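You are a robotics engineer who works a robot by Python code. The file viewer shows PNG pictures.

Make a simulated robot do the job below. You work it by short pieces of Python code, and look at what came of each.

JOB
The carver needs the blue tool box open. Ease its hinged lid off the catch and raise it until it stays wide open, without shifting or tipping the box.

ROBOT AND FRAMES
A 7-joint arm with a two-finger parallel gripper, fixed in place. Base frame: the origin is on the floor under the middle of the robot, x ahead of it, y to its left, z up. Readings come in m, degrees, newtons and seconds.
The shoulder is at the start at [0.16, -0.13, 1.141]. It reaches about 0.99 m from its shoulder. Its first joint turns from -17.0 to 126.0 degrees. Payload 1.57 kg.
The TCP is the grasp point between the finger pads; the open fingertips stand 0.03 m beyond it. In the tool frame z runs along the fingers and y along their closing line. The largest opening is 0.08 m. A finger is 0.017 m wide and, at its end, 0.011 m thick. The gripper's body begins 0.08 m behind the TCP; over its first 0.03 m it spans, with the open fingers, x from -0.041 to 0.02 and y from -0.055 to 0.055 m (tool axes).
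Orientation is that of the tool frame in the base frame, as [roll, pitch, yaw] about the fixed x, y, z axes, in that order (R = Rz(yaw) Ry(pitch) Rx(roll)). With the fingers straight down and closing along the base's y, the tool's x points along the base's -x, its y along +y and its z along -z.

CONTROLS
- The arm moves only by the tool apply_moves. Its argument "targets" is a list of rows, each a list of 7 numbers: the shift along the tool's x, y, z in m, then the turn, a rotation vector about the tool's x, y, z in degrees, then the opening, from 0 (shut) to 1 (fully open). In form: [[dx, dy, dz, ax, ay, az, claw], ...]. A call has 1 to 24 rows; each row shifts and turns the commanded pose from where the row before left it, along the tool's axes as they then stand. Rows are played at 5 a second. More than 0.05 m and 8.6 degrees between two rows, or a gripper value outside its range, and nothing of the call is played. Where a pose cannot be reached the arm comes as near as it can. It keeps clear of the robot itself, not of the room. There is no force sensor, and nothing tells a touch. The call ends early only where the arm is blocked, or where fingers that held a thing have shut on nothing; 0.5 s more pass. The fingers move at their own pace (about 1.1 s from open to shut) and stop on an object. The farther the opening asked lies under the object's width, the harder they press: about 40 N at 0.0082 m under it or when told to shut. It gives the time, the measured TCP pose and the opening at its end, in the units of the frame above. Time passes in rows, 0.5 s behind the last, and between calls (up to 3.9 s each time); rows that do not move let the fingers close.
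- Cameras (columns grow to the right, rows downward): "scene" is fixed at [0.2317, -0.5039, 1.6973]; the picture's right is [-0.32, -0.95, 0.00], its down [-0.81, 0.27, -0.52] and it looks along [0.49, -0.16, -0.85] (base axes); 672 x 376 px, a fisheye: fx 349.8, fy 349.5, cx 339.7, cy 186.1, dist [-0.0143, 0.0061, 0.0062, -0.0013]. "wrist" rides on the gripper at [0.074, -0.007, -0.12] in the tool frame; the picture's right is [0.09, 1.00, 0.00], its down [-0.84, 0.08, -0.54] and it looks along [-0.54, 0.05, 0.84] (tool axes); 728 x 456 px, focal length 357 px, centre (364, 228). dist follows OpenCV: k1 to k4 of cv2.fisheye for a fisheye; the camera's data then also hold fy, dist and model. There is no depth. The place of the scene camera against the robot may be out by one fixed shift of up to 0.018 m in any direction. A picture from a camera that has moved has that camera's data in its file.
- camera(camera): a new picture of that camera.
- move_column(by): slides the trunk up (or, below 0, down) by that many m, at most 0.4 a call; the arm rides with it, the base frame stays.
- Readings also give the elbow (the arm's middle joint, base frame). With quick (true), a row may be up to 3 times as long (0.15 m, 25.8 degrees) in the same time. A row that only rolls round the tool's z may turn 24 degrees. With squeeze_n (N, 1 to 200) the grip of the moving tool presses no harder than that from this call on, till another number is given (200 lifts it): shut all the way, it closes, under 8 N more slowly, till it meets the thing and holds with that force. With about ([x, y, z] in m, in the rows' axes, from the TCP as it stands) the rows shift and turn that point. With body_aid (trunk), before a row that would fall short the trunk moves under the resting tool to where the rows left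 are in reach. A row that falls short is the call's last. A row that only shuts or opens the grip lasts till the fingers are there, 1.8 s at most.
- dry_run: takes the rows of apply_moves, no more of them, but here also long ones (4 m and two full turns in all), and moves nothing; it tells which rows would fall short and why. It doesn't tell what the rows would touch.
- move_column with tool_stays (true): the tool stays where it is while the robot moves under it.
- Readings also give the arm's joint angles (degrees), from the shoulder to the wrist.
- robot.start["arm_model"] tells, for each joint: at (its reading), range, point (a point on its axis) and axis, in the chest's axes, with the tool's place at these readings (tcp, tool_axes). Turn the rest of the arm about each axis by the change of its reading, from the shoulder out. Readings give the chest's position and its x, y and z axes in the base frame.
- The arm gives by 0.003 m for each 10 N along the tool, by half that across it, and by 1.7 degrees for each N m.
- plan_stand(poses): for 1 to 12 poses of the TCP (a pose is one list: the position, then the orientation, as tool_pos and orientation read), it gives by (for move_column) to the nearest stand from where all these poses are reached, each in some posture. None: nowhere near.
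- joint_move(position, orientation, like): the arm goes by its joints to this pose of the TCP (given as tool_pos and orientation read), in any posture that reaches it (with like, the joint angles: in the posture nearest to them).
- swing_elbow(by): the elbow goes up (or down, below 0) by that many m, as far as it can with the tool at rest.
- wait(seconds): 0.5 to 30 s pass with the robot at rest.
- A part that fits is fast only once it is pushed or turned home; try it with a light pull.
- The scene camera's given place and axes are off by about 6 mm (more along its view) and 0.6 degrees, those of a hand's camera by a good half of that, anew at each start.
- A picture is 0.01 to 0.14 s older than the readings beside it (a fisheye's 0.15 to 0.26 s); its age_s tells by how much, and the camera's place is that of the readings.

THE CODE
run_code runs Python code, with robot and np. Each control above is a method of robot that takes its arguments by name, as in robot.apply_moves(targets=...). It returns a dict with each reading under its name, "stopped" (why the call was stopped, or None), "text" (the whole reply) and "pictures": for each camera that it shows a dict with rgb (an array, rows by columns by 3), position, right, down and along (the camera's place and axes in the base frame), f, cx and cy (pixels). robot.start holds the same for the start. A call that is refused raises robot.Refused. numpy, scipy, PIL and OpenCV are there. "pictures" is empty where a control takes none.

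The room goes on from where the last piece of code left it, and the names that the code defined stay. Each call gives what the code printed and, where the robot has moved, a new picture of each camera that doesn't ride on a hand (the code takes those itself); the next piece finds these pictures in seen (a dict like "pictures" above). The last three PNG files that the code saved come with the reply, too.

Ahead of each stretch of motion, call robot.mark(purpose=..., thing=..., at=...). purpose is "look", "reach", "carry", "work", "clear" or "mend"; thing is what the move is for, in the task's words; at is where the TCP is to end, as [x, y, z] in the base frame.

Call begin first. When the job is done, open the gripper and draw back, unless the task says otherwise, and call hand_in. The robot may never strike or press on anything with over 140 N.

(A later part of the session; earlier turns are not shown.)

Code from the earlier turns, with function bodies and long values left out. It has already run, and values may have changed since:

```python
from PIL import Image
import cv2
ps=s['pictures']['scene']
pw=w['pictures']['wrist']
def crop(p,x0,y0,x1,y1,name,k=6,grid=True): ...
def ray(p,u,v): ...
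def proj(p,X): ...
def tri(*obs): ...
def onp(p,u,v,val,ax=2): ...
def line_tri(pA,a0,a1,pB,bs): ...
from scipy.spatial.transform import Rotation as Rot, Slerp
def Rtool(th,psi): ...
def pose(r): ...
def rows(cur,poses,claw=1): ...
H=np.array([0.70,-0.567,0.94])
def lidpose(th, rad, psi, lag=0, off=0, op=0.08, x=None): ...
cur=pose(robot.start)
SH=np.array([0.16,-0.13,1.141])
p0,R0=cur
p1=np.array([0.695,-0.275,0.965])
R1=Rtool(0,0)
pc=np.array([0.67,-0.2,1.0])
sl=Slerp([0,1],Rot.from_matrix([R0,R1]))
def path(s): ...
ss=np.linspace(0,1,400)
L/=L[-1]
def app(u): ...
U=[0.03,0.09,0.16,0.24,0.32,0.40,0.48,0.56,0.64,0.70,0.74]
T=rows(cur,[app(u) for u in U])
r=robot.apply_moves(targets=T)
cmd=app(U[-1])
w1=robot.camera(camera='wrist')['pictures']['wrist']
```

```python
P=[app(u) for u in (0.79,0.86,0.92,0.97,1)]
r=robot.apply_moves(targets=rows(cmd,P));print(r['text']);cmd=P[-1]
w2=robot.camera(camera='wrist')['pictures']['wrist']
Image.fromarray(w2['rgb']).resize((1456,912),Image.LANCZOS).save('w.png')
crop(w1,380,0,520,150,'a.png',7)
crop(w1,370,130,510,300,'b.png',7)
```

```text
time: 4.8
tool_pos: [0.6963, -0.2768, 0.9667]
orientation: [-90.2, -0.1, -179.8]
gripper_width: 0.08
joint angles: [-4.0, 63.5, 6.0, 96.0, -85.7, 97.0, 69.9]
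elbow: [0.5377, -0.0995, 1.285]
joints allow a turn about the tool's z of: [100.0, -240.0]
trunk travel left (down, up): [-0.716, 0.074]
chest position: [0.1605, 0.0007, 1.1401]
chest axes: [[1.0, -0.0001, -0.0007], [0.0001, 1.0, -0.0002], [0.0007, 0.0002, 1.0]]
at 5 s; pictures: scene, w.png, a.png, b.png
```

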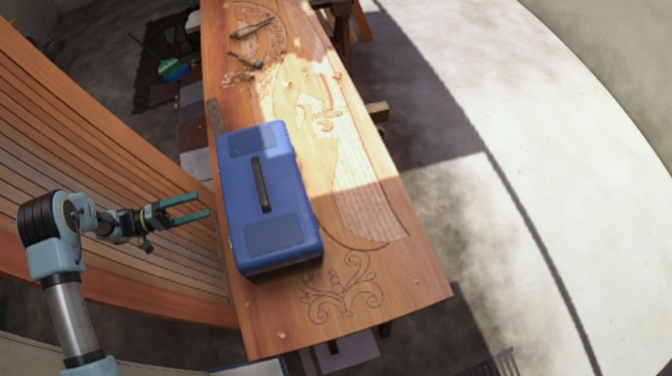

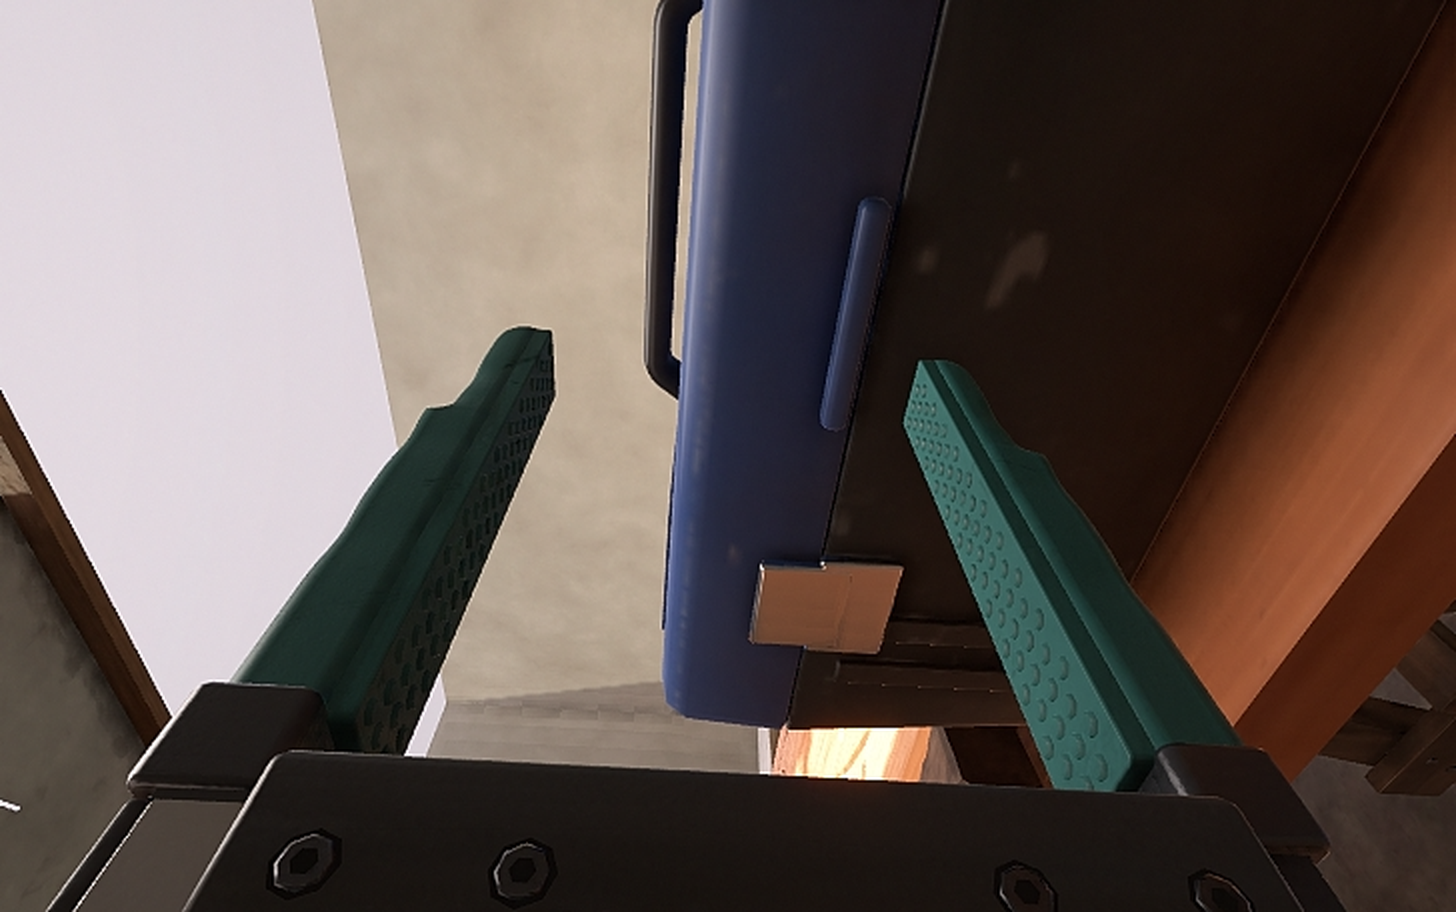

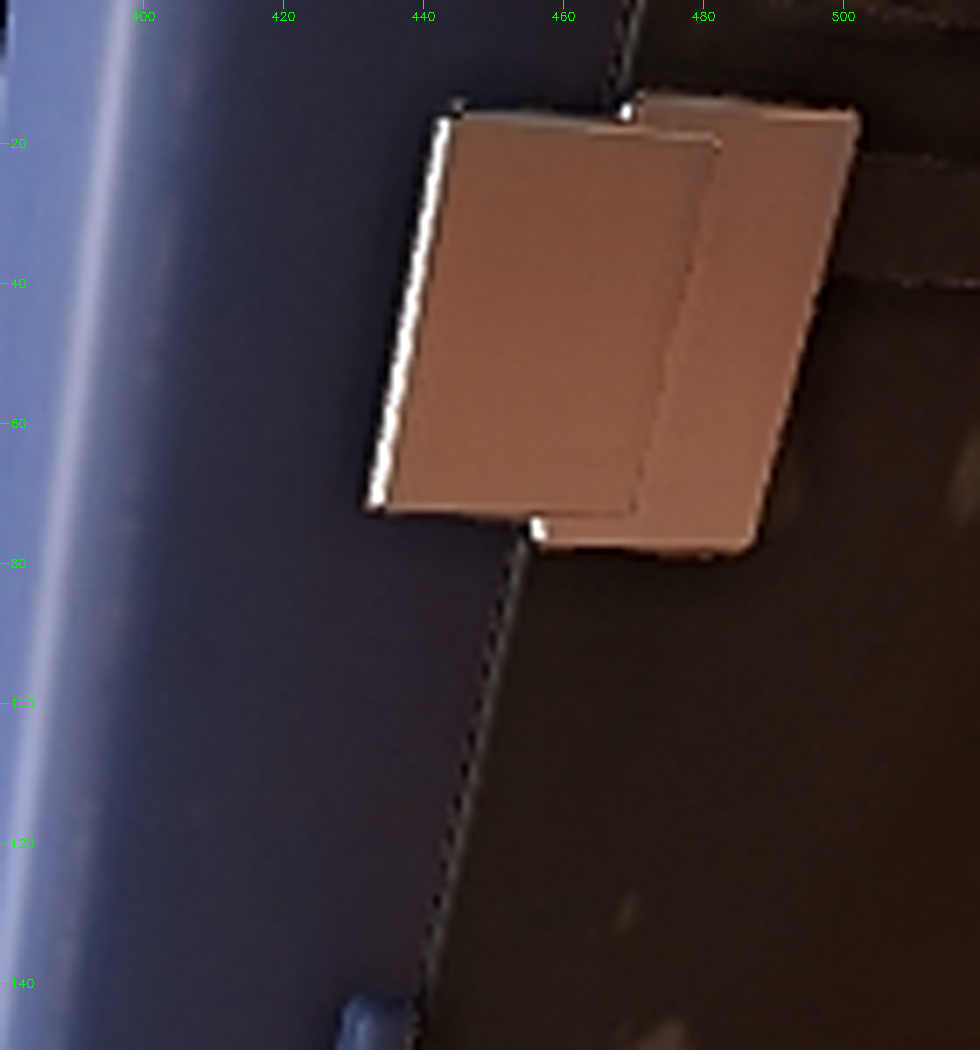

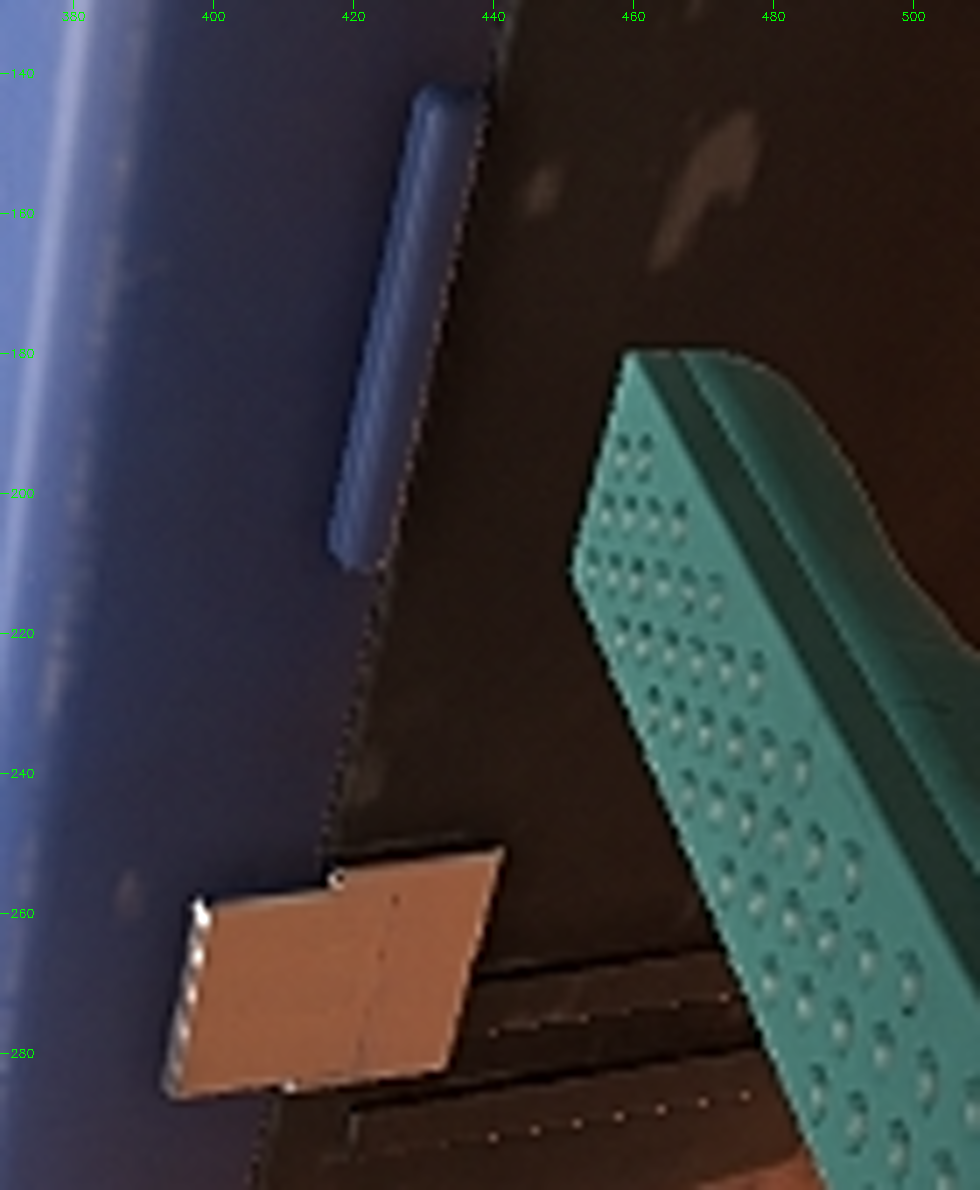

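```python
def gam(p,g=0.6):
    q=dict(p);q['rgb']=(255*(p['rgb']/255.)**g).astype(np.uint8);return q
crop(gam(w2),395,70,545,230,'a.png',7)
crop(gam(w2),350,240,500,370,'b.png',7)
crop(gam(pw),125,170,185,280,'c.png',11)
```

```text
at 5 s; pictures: a.png, b.png, c.png
```

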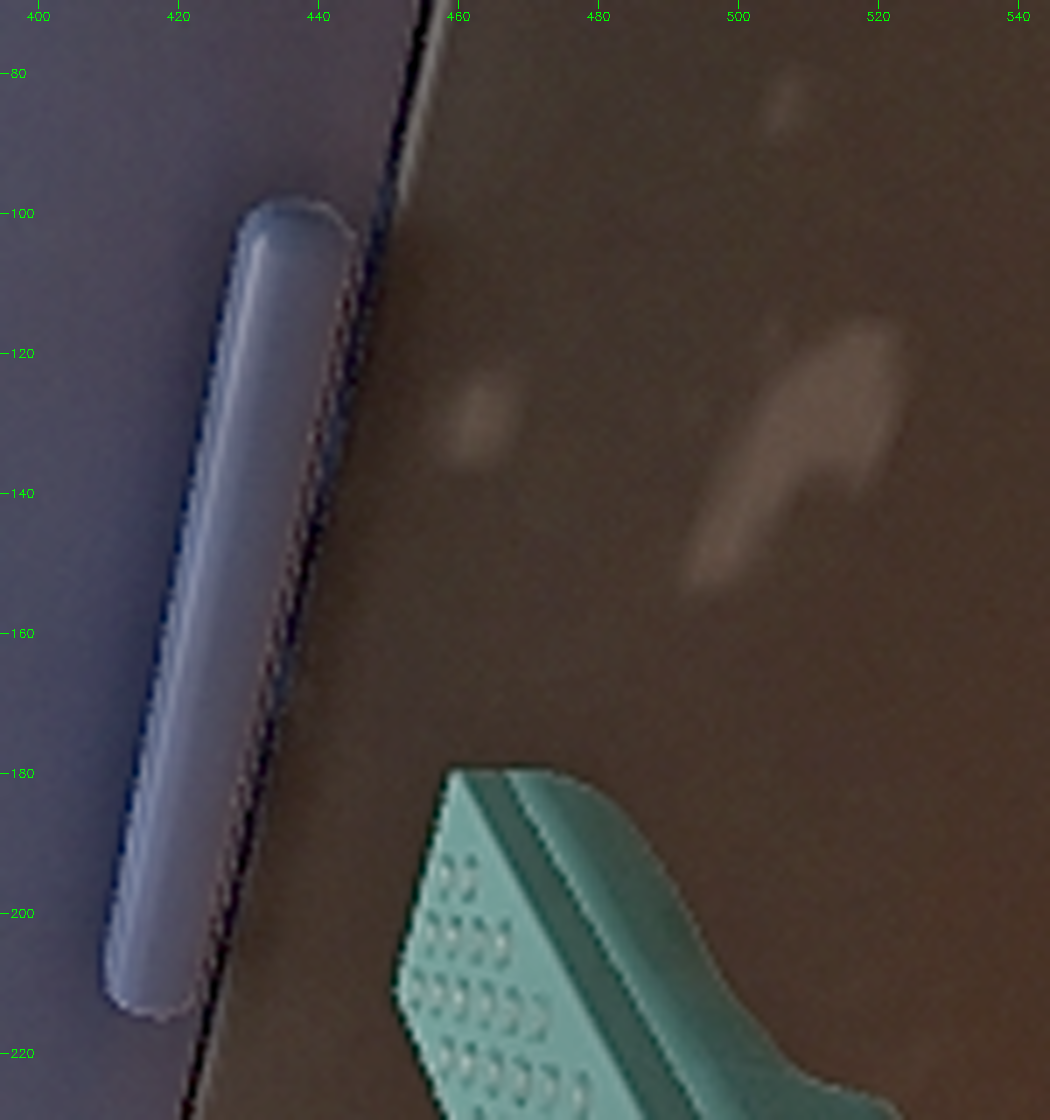

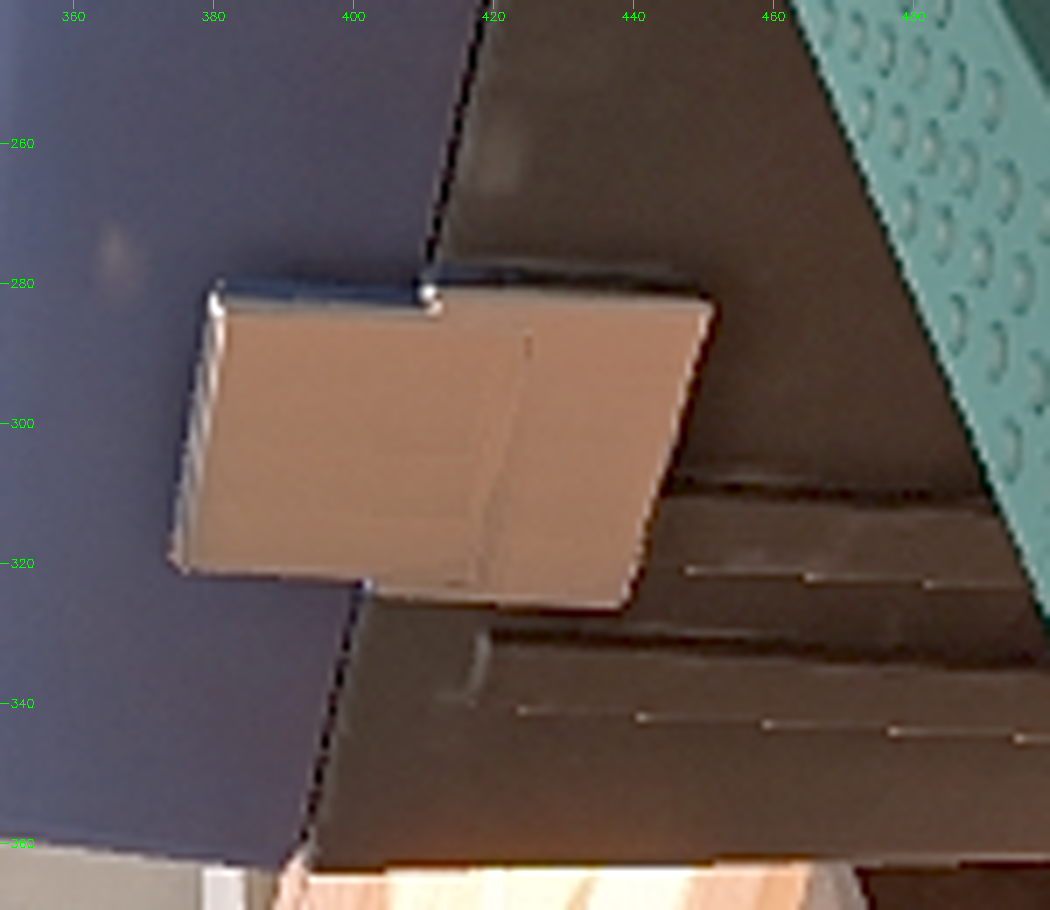

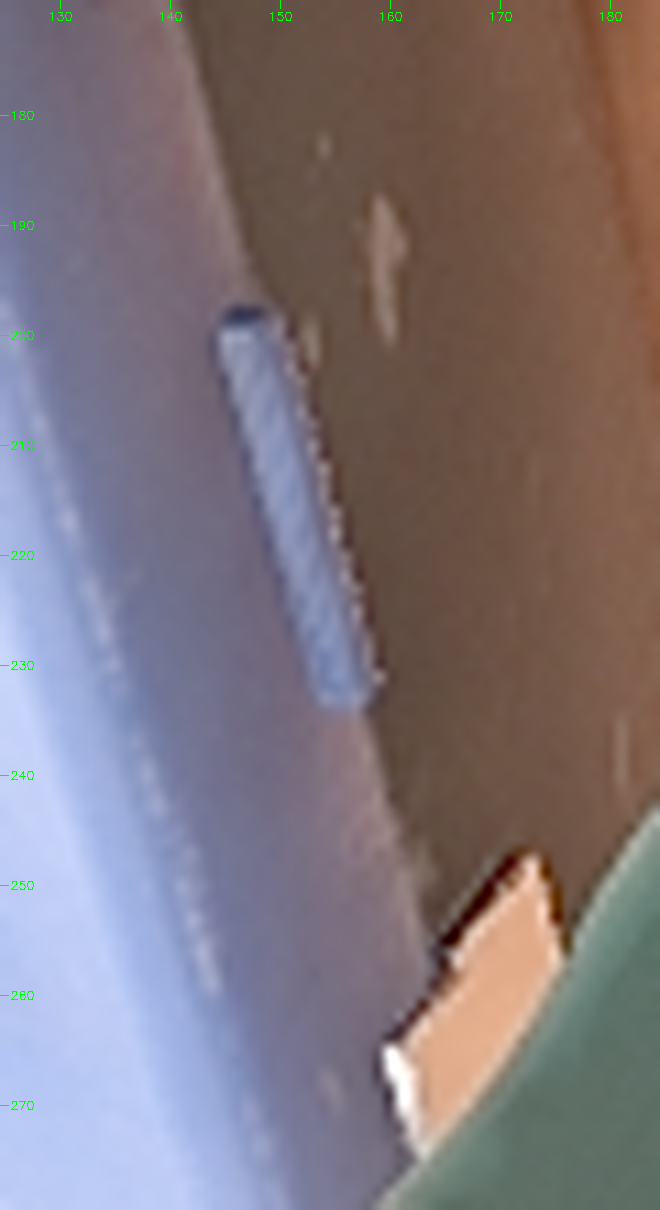

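```python
from scipy.optimize import least_squares
cams={'0':pw,'1':w1,'2':w2,'s':ps}
OB={'spot':{'0':(152.7,200.5),'1':(447,156.5),'2':(463,129.5)},
'spot2':{'0':(154,183),'1':(469.3,129.5),'2':(506,84.5)},
'tail':{'0':(160,200.3),'1':(463.8,167),'2':(495.5,152)},
'lidspot':{'0':(154.7,268.3),'1':(387.8,257),'2':(366,276)},
'pl_a':{'0':(173,247),'1':(441.5,250.7),'2':(451.5,282.7)},
'pl_b':{'0':(160.3,265),'1':(398.3,259.3),'2':(380.5,283.5)},
'pl_c':{'1':(433,282.3),'2':(438.8,326.3)},
'pl_d':{'1':(394,286.3),'2':(375,321)},
'pn_a':{'0':(143.7,130.3),'1':(502.3,16)},
'pn_b':{'0':(126.2,144.5),'1':(443,16.7),'s':(231,248)},
'pn_c':{'0':(151,157.3),'1':(487,78)},
'pn_d':{'0':(133.3,168.3),'1':(433.2,72)},
'np1':{'0':(85.5,170),'s':(242.5,225.5),'1':(375,49.5)},
'np2':{'0':(66,113.5),'s':(249.5,258)},
'fp1':{'0':(125.5,279.5),'s':(230,158.5),'1':(356,242)},
'fp2':{'0':(49,275),'s':(277,146)},
'scr':{'0':(116,287),'s':(236.5,151)},
'sh':{'0':(169,56),'s':(247,303.5)},'c1':{'0':(23,54.5),'s':(332,272.5)},'c3':{'0':(11.5,22),'s':(337,288)}}
pt2,Rt2=pose(r)
def axes(p): return np.stack([p['right'],p['down'],p['along']],1)
def corr(p,e):
    A=axes(p);q=dict(p);q['position']=p['position']+A@e[:3];B=A@Rot.from_rotvec(e[3:6]).as_matrix();q['right'],q['down'],q['along']=B.T;return q
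names=list(OB);X0=np.array([tri(*[(cams[c],*uv) for c,uv in OB[n].items()])[0] for n in names])
tips=[pt2+Rt2@np.array([0,s*0.04,0.03]) for s in (1,-1)];tuv=np.array([[454.7,195.3],[276.3,180.5]])
print(proj(w2,np.array(tips)))
def res(v):
    ew,es,X=v[:6],v[6:12],v[12:].reshape(-1,3);cc={k:corr(p,es if k=='s' else ew) for k,p in cams.items()};o=[]
    for n,x in zip(names,X):
        for c,uv in OB[n].items(): o+=list((proj(cc[c],x)[0]-uv)/(1.0 if c=='s' else 0.8))
    o+=list(((proj(cc['2'],np.array(tips))-tuv)/2).ravel())
    return np.r_[o,ew[:3]/0.003,ew[3:]/0.006,es[:3]/0.01,es[3:]/0.01]
sol=least_squares(res,np.r_[np.zeros(12),X0.ravel()],x_scale=0.01);EW,ES=sol.x[:6],sol.x[6:12]
print(sol.cost,EW.round(4),ES.round(4))
XF=dict(zip(names,sol.x[12:].reshape(-1,3)))
for n,a in zip(names,X0): print(n,a,XF[n].round(4))
c0,c1,c2,cs=corr(pw,EW),corr(w1,EW),corr(w2,EW),corr(ps,ES)
print(proj(c2,np.array(tips)))
print('seam',line_tri(c0,(141.2,170),(162.3,254),c2,[(454.5,70),(421,229),(393,360)]))
print('tab outer lower',line_tri(c0,(150.6,199),(159,231),c2,[(445.5,104),(423,211)]))
print('tab inner upper',line_tri(c0,(144.2,201),(153,233),c2,[(428.3,104),(409.3,208)]))
print('bottom',line_tri(c0,(160,88),(189,230),c2,[(722,0),(566,290)]))
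print('rear',[onp(cs,*a,0.94) for a in [(323,250),(318,225),(293,148),(307,190)]])
```

```text
[[444.53654286 194.15178582]
 [274.88034327 180.06511266]]
11.244020516357002 [-0.003  -0.0004  0.0047  0.0029  0.0026 -0.0012] [ 0.0043  0.0062  0.0024 -0.0015  0.0019 -0.0083]
spot [ 0.6834 -0.3639  0.9076] [ 0.681  -0.3596  0.9127]
spot2 [ 0.6571 -0.3635  0.8907] [ 0.6553 -0.3596  0.8959]
tail [ 0.696  -0.3657  0.8839] [ 0.6929 -0.361   0.8899]
lidspot [ 0.7989 -0.3636  0.9532] [ 0.7932 -0.3594  0.9568]
pl_a [ 0.7978 -0.3609  0.8881] [ 0.7902 -0.355   0.895 ]
pl_b [ 0.8005 -0.3592  0.9421] [ 0.7949 -0.3547  0.9461]
pl_c [ 0.8459 -0.3609  0.888 ] [ 0.8413 -0.3601  0.8924]
pl_d [ 0.838  -0.3555  0.9427] [ 0.8348 -0.3557  0.9454]
pn_a [ 0.5663 -0.36    0.8893] [ 0.5659 -0.3566  0.8946]
pn_b [ 0.5724 -0.3521  0.9497] [ 0.5703 -0.356   0.9459]
pn_c [ 0.6124 -0.3602  0.888 ] [ 0.6107 -0.3556  0.8944]
pn_d [ 0.6094 -0.3603  0.9406] [ 0.6081 -0.3559  0.9456]
np1 [ 0.6021 -0.397   0.9841] [ 0.5998 -0.4002  0.9804]
np2 [ 0.5218 -0.3952  0.9913] [ 0.5209 -0.3994  0.9809]
fp1 [ 0.8046 -0.3986  0.9827] [ 0.7988 -0.3981  0.981 ]
fp2 [ 0.8038 -0.5238  0.9871] [ 0.8044 -0.5264  0.9777]
scr [ 0.8213 -0.4176  0.9887] [ 0.8204 -0.4194  0.9795]
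sh [ 0.4711 -0.3335  0.8218] [ 0.4694 -0.3385  0.8073]
c1 [ 0.4905 -0.5694  0.8167] [ 0.49   -0.5764  0.8033]
c3 [ 0.4457 -0.5684  0.8163] [ 0.4441 -0.5757  0.8027]
[[452.30786942 195.19313067]
 [277.95595212 180.43796696]]
seam [array([ 0.65 , -0.358,  0.925]), array([ 0.749, -0.359,  0.924]), array([ 0.889, -0.361,  0.923])]
tab outer lower [array([ 0.667, -0.353,  0.927]), array([ 0.732, -0.353,  0.927])]
tab inner upper [array([ 0.669, -0.36 ,  0.935]), array([ 0.734, -0.36 ,  0.934])]
bottom [array([ 0.608, -0.368,  0.798]), array([ 0.8  , -0.368,  0.798])]
rear [array([ 0.5067, -0.5623,  0.94  ]), array([ 0.5709, -0.5694,  0.94  ]), array([ 0.8115, -0.5681,  0.94  ]), array([ 0.6717, -0.5701,  0.94  ])]
at 5 s; pictures: none, as the robot has not moved
```

```python
def fit(tipw):
    names=list(OB);X0=np.array([tri(*[(cams[c],*uv) for c,uv in OB[n].items()])[0] for n in names])
    def res(v):
        ew,es,X=v[:6],v[6:12],v[12:].reshape(-1,3);cc={k:corr(p,es if k=='s' else ew) for k,p in cams.items()};o=[]
        for n,x in zip(names,X):
            for c,uv in OB[n].items(): o+=list((proj(cc[c],x)[0]-uv)/(1.0 if c=='s' else 0.8))
        o+=list(((proj(cc['2'],np.array(tips))-tuv)*tipw).ravel())
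        return np.r_[o,ew[:3]/0.003,ew[3:]/0.006,es[:3]/0.01,es[3:]/0.01]
    s=least_squares(res,np.r_[np.zeros(12),X0.ravel()],x_scale=0.01)
    cov=np.linalg.inv(s.jac.T@s.jac)
    return s,dict(zip(names,s.x[12:].reshape(-1,3))),np.sqrt(np.diag(cov))
for tw in (0,0.5,2):
    s_,X_,sd=fit(tw);c=corr(w2,s_.x[:6])
    print(tw,round(s_.cost,1),s_.x[:6].round(4),X_['spot'].round(4),sd[12:15].round(4),X_['lidspot'].round(4))
    for uv,sg in (((459,179.5),1),((450.5,211),1),((275.5,165),-1),((277,196),-1)):
        o,d=ray(c,*uv);o=Rt2.T@(o-pt2);d=Rt2.T@d;print('   ',(o+d*(sg*0.04-o[1])/d[1]).round(4),(o+d*(0.03-o[2])/d[2]).round(4))
crop(seen['scene'],150,170,250,250,'a.png',10)
print(proj(cs,np.array(tips)))
```

```text
0 9.2 [-0.0013 -0.0009  0.0022  0.0055  0.0046  0.0012] [ 0.6787 -0.3583  0.9105] [0.0031 0.0026 0.0023] [ 0.7909 -0.3581  0.9549]
    [0.0143 0.04   0.0191] [0.0096 0.0437 0.03  ]
    [-0.0014  0.04    0.0196] [-0.007   0.0435  0.03  ]
    [ 0.0077 -0.04    0.0331] [ 0.0091 -0.0393  0.03  ]
    [-0.0084 -0.04    0.0335] [-0.0064 -0.0392  0.03  ]
0.5 11.2 [-0.003  -0.0004  0.0047  0.0029  0.0026 -0.0012] [ 0.681  -0.3596  0.9127] [0.0012 0.0024 0.0011] [ 0.7932 -0.3594  0.9568]
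    [0.0097 0.04   0.0264] [0.0081 0.0412 0.03  ]
    [-0.0066  0.04    0.0268] [-0.0083  0.0411  0.03  ]
    [ 0.009  -0.04    0.0264] [ 0.0074 -0.0408  0.03  ]
    [-0.0062 -0.04    0.0268] [-0.008  -0.0407  0.03  ]
2 14.3 [-0.0021 -0.0011  0.0077  0.0009 -0.003  -0.0033] [ 0.6823 -0.3618  0.9132] [0.0008 0.0022 0.0009] [ 0.7946 -0.3617  0.9572]
    [0.0084 0.04   0.0292] [0.008  0.0403 0.03  ]
    [-0.0079  0.04    0.0297] [-0.0081  0.0401  0.03  ]
    [ 0.0077 -0.04    0.029 ] [ 0.0072 -0.0402  0.03  ]
    [-0.0075 -0.04    0.0293] [-0.0079 -0.0402  0.03  ]
[[207.42618547 211.60661676]
 [197.18372494 196.18580259]]
at 5 s; pictures: a.png
```

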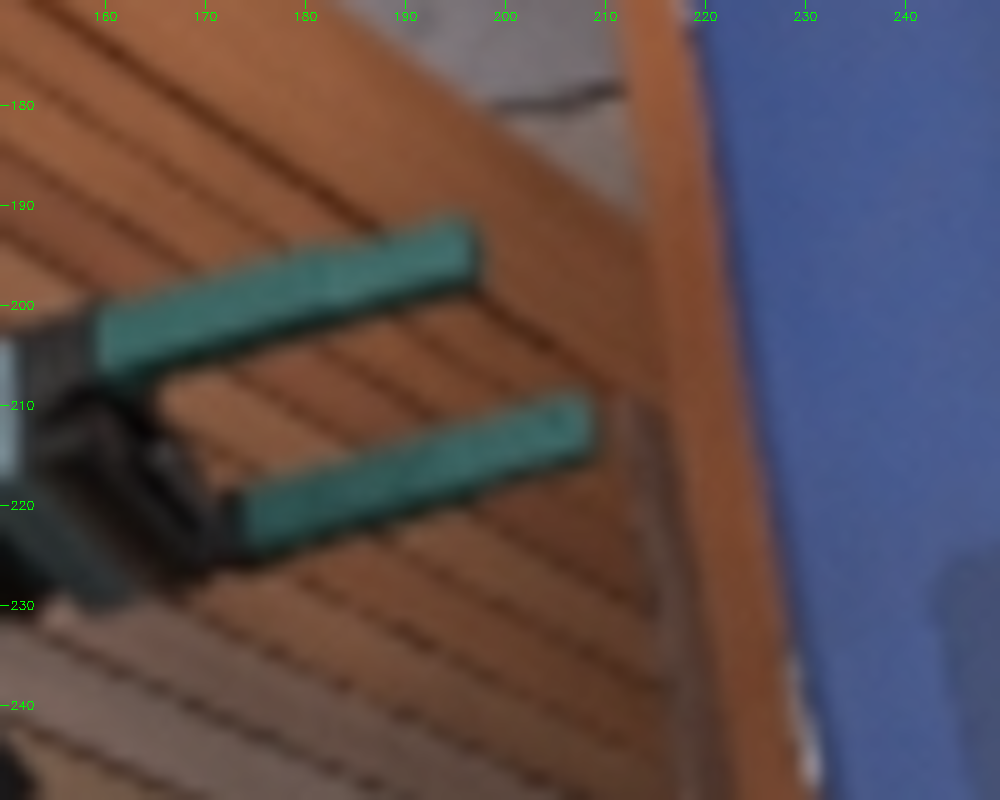

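```python
P=[(np.array([0.695,y,z]),R1) for y,z in ((-0.285,0.961),(-0.300,0.958),(-0.313,0.957),(-0.322,0.957),(-0.327,0.957))]
robot.mark(purpose='reach',thing='the front tab of the tool box lid',at=[0.695,-0.327,0.957])
r=robot.apply_moves(targets=rows(cmd,P));print(r['text']);cmd=P[-1]
w3=robot.camera(camera='wrist')['pictures']['wrist']
Image.fromarray(gam(w3)['rgb']).resize((1456,912),Image.LANCZOS).save('w.png')
crop(gam(w3),390,120,550,280,'a.png',7)
crop(gam(w3),340,300,500,400,'b.png',7)
```

```text
time: 6.3
tool_pos: [0.6955, -0.3271, 0.9583]
orientation: [-90.2, -0.1, -179.8]
gripper_width: 0.08
joint angles: [-0.8, 63.9, 3.0, 96.7, -89.0, 93.0, 70.5]
elbow: [0.5368, -0.1226, 1.281]
joints allow a turn about the tool's z of: [100.0, -240.0]
trunk travel left (down, up): [-0.716, 0.074]
chest position: [0.1606, 0.0006, 1.1401]
chest axes: [[1.0, 0.0, -0.0007], [0.0, 1.0, -0.0002], [0.0007, 0.0002, 1.0]]
at 6 s; pictures: scene, w.png, a.png, b.png
```

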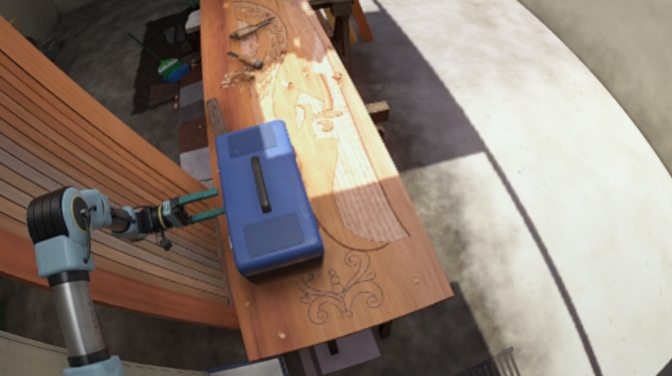

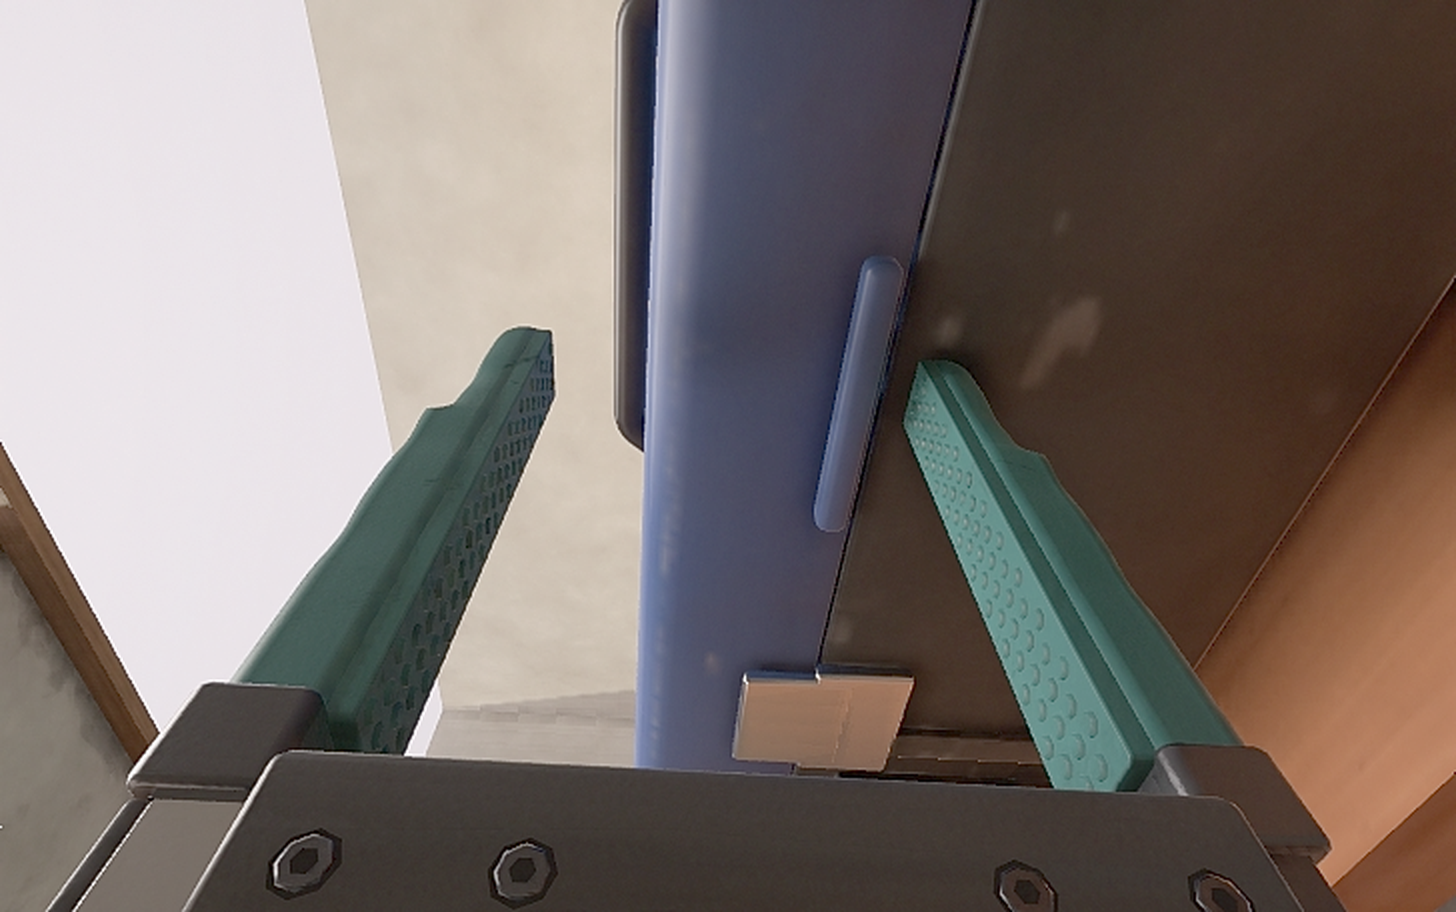

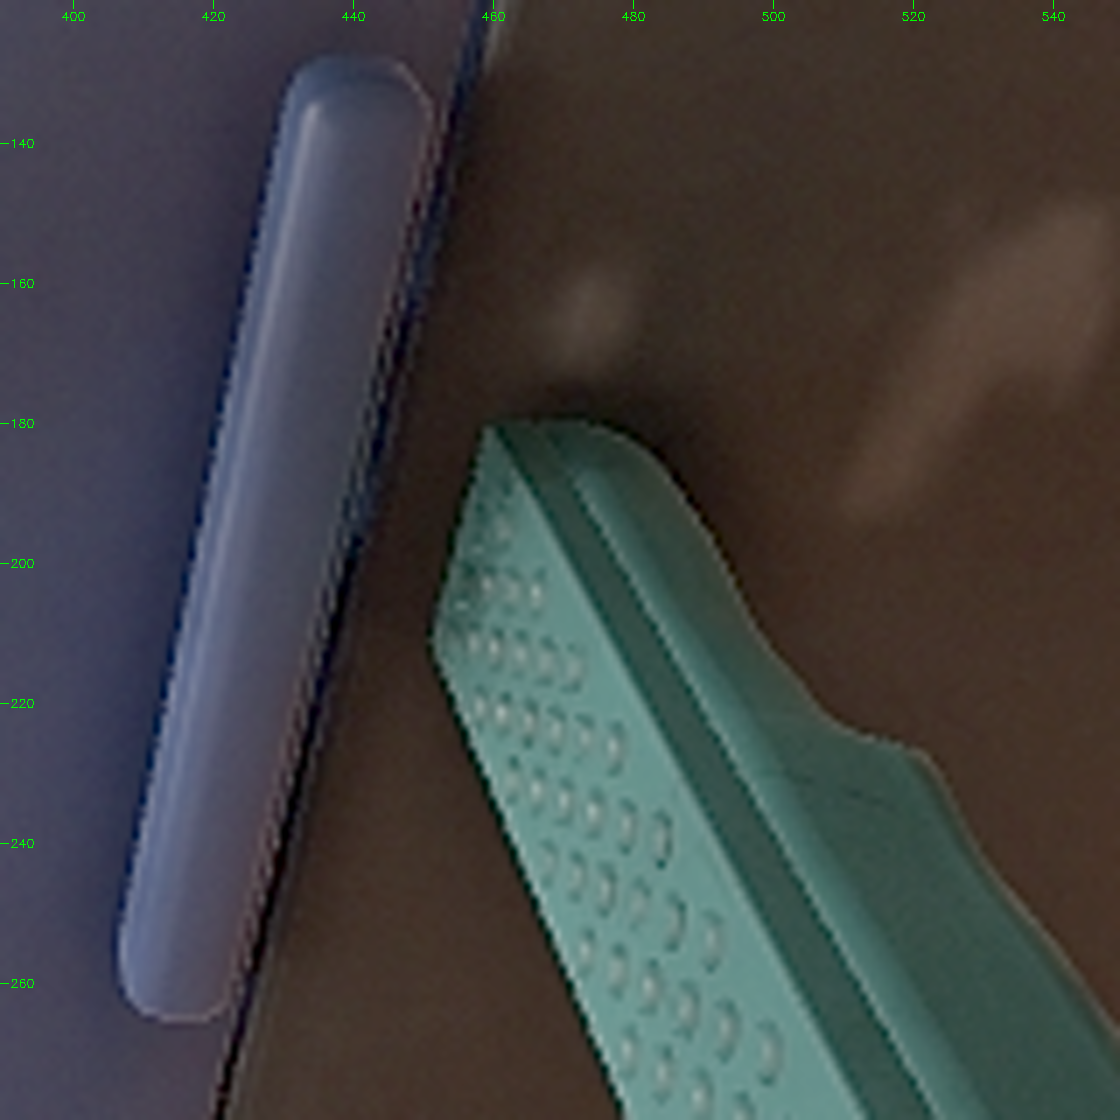

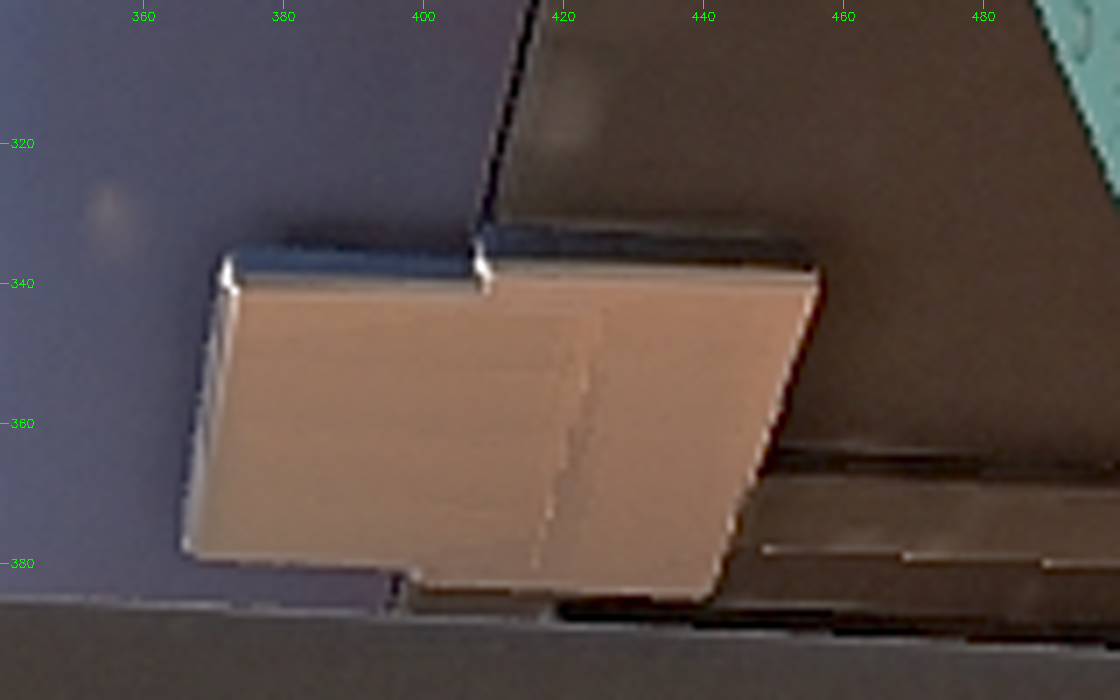

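```python
cams['3']=w3
for n,uv in {'spot':(474,165),'spot2':(531,111),'tail':(513,192.5),'lidspot':(355.3,330.5),'pl_a':(456.5,339.5),'pl_b':(372.7,340),'pl_d':(366.3,378),'pl_c':(441.5,384.5)}.items(): OB[n]['3']=uv
for tw in (0,0.5,2):
    s_,X_,sd=fit(tw)
    print(tw,round(s_.cost,1),s_.x[:6].round(4),X_['spot'].round(4),X_['tail'].round(4),X_['lidspot'].round(4))
    a,b=corr(pw,s_.x[:6]),corr(w3,s_.x[:6])
    print('  tab',line_tri(a,(150.6,199),(159,231),b,[(451.5,135),(423.5,260)]),'seam',line_tri(a,(141.2,170),(162.3,254),b,[(458,120),(421,279)]))
EW,ES=s_.x[:6],s_.x[6:12];XF=X_
for n in XF: print(n,XF[n].round(4))
```

```text
0 14.4 [-0.0012 -0.0026  0.0048  0.0021 -0.0014 -0.0018] [ 0.6794 -0.3609  0.9121] [ 0.6915 -0.3621  0.8896] [ 0.7921 -0.3611  0.956 ]
  tab [array([ 0.665, -0.354,  0.927]), array([ 0.73 , -0.355,  0.927])] seam [array([ 0.66 , -0.359,  0.924]), array([ 0.747, -0.361,  0.924])]
0.5 15.2 [-0.0023 -0.001   0.0064  0.0011 -0.0014 -0.0026] [ 0.6819 -0.3613  0.9131] [ 0.6939 -0.3624  0.8906] [ 0.7945 -0.3614  0.9569]
  tab [array([ 0.667, -0.354,  0.928]), array([ 0.732, -0.355,  0.927])] seam [array([ 0.663, -0.359,  0.926]), array([ 0.75 , -0.361,  0.925])]
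2 16.6 [-0.002  -0.0012  0.0078  0.0002 -0.0038 -0.0033] [ 0.6825 -0.3622  0.9133] [ 0.6945 -0.3634  0.8909] [ 0.7952 -0.3625  0.9571]
  tab [array([ 0.668, -0.355,  0.928]), array([ 0.732, -0.356,  0.928])] seam [array([ 0.663, -0.36 ,  0.926]), array([ 0.75 , -0.362,  0.925])]
spot [ 0.6825 -0.3622  0.9133]
spot2 [ 0.657  -0.3621  0.8965]
tail [ 0.6945 -0.3634  0.8909]
lidspot [ 0.7952 -0.3625  0.9571]
pl_a [ 0.7919 -0.3579  0.8958]
pl_b [ 0.7969 -0.3577  0.9463]
pl_c [ 0.8411 -0.3607  0.894 ]
pl_d [ 0.8373 -0.3592  0.9459]
pn_a [ 0.568  -0.3589  0.8954]
pn_b [ 0.5723 -0.3581  0.9464]
pn_c [ 0.6126 -0.3579  0.8954]
pn_d [ 0.6099 -0.358   0.9462]
np1 [ 0.6016 -0.4022  0.981 ]
np2 [ 0.5227 -0.4014  0.9809]
fp1 [ 0.8006 -0.4006  0.9818]
fp2 [ 0.8055 -0.5285  0.9797]
scr [ 0.8218 -0.4217  0.9809]
sh [ 0.4716 -0.3409  0.8081]
c1 [ 0.4917 -0.5786  0.8053]
c3 [ 0.446  -0.5778  0.8045]
at 6 s; pictures: none, as the robot has not moved
```

```python
H=np.array([0.695,-0.571,0.925])
P=[(np.array([0.695,-0.329,0.9595]),R1),(np.array([0.695,-0.330,0.963]),R1)]+[lidpose(t,0.211,0,off=0.001) for t in np.arange(0,3.1,0.5)]
robot.mark(purpose='work',thing='ease the lid off the catch',at=list(map(float,P[-1][0])))
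r=robot.apply_moves(targets=rows(cmd,P));print(r['text']);cmd=P[-1];print(cmd[0])
w4=robot.camera(camera='wrist')['pictures']['wrist']
def show(p,name,e,pts,k=2,g=0.6):
    im=np.ascontiguousarray(cv2.resize(gam(p,g)['rgb'],None,fx=k,fy=k,interpolation=cv2.INTER_CUBIC))
    for u,v in proj(corr(p,e),np.array(pts)): 
        if abs(u)<3000 and abs(v)<3000: cv2.circle(im,(int((u+.5)*k),int((v+.5)*k)),4,(0,255,0),1)
    Image.fromarray(im).save(name)
body=[XF[n] for n in ('spot','spot2','tail','pl_a','pl_c','pn_a','pn_c')]
show(w4,'w.png',EW,body)
```

```text
time: 8.6
tool_pos: [0.6965, -0.3305, 0.9796]
orientation: [-93.6, 0.1, 179.8]
gripper_width: 0.08
joint angles: [1.1, 59.8, 4.8, 98.5, -89.0, 91.1, 68.3]
elbow: [0.5281, -0.1317, 1.3122]
joints allow a turn about the tool's z of: [100.0, -240.0]
trunk travel left (down, up): [-0.716, 0.074]
chest position: [0.1608, -0.0005, 1.141]
chest axes: [[1.0, 0.0, -0.0007], [0.0, 1.0, -0.0002], [0.0007, 0.0002, 1.0]]
[ 0.695      -0.33247606  0.97855678]
at 9 s; pictures: scene, w.png
```

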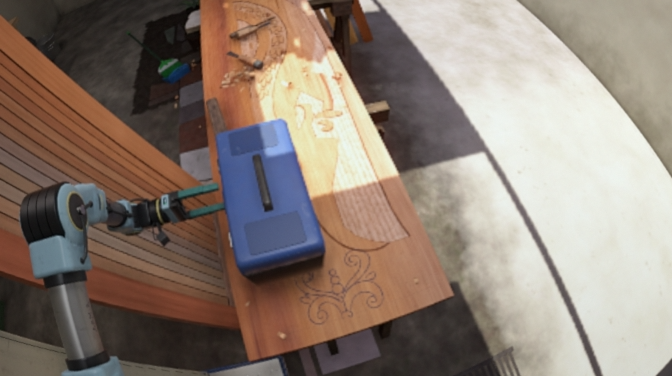

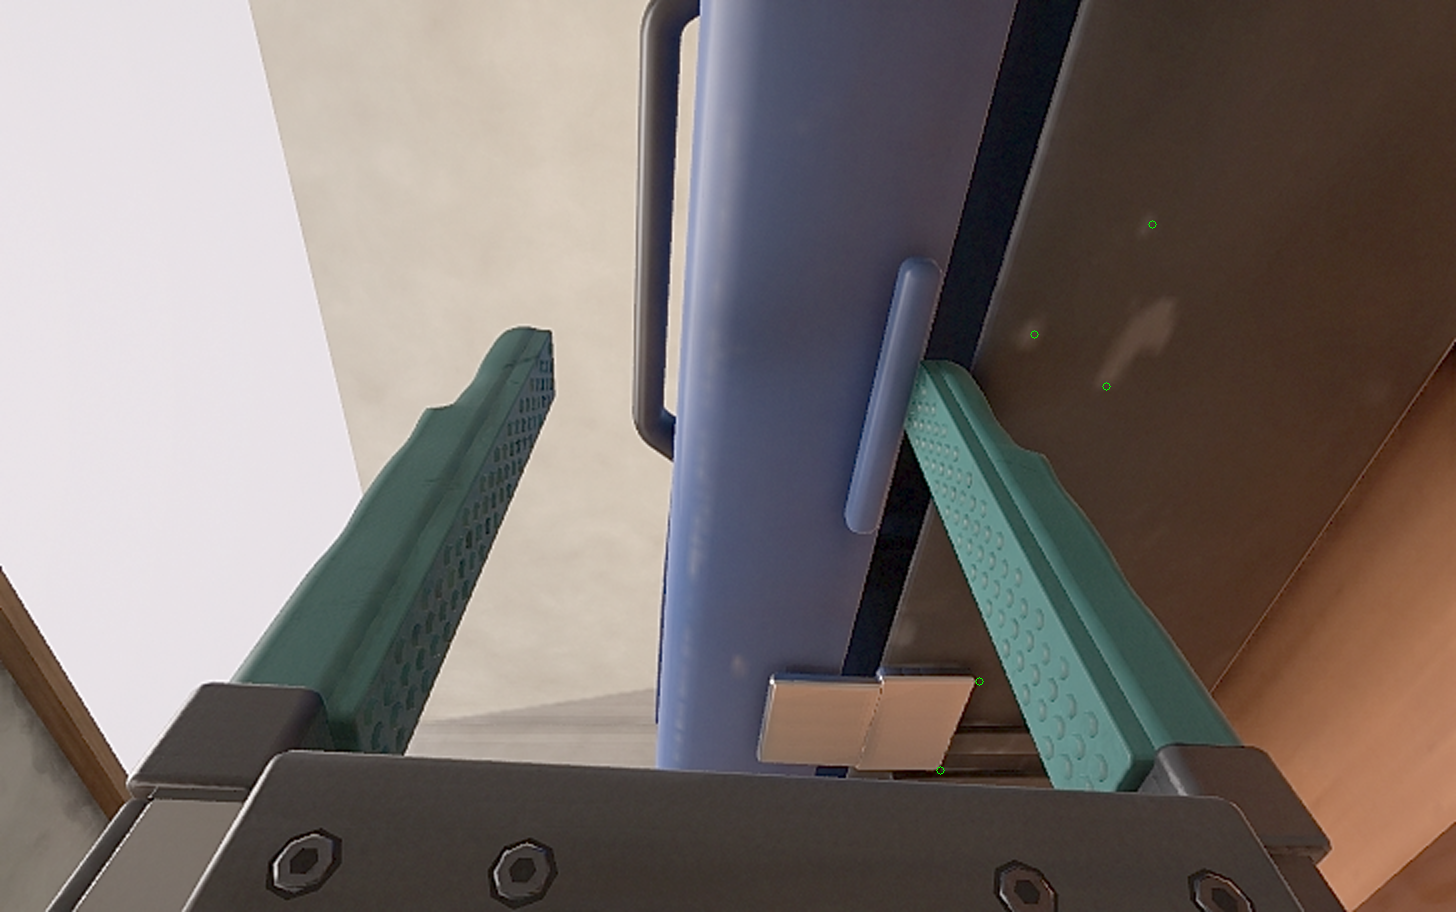

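```python
def cage(th,d,psi,lag,op,x,off=0.001):
    t=np.radians(th);rr=np.array([0,np.cos(t),np.sin(t)]);n=np.array([0,-np.sin(t),np.cos(t)])
    c=H+0.211*rr+off*n;c[0]=x;R=Rtool(th-lag,psi)
    return c+R@np.array([0,-op/2,d-0.03]),R
def par(th):
    return dict(d=np.interp(th,[3,6,9,30],[0,0.002,0.007,0.05]),psi=np.interp(th,[12,85],[0,30]),lag=np.interp(th,[25,100],[0,16]),op=np.interp(th,[30,58],[0.08,0.065]),x=np.interp(th,[12,85],[0.695,0.672]))
full=[cage(t,**par(t)) for t in range(10,121,10)]
print([round(float(np.linalg.norm(p-0.225*R[:,2]-SH)),3) for p,R in full]);print(robot.dry_run(targets=rows(cmd,full))['text'])
TH=[4,5.5,7.5,10,13,16,19,22,25,28,32,36,40,44,48,52,56,59,60]
P=[cage(t,**par(t)) for t in TH]
robot.mark(purpose='work',thing='raise the lid of the tool box',at=list(map(float,P[-1][0])))
r=robot.apply_moves(targets=rows(cmd,P,[par(t)['op']/0.08 for t in TH]));print(r['text']);cmd=P[-1];print(cmd[0])
w5=robot.camera(camera='wrist')['pictures']['wrist'];s5=robot.camera(camera='scene')['pictures']['scene']
def lidpts(th,ns=('lidspot','pl_b','pl_d','pn_b','pn_d','np1','np2','fp1','fp2')):
    Q=Rot.from_euler('x',th,degrees=True);return [H+Q.apply(XF[n]-H) for n in ns]
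show(w5,'w.png',EW,body+lidpts(60));show(s5,'s.png',ES,lidpts(60),g=0.8)
```

```text
[0.544, 0.522, 0.513, 0.51, 0.517, 0.532, 0.555, 0.583, 0.62, 0.663, 0.71, 0.756]
every row is in reach
time: 12.8
tool_pos: [0.686, -0.4996, 1.116]
orientation: [-141.2, 15.7, -167.7]
gripper_width: 0.0662
joint angles: [42.5, 27.2, 18.5, 103.9, -69.6, 29.8, 21.6]
elbow: [0.3308, -0.2701, 1.4806]
joints allow a turn about the tool's z of: [250.0, -200.0]
trunk travel left (down, up): [-0.716, 0.074]
chest position: [0.1604, -0.0005, 1.1409]
chest axes: [[1.0, 0.0001, -0.0003], [-0.0001, 1.0, -0.0002], [0.0003, 0.0002, 1.0]]
[ 0.68662717 -0.50361358  1.11305849]
at 13 s; pictures: scene, w.png, s.png
```

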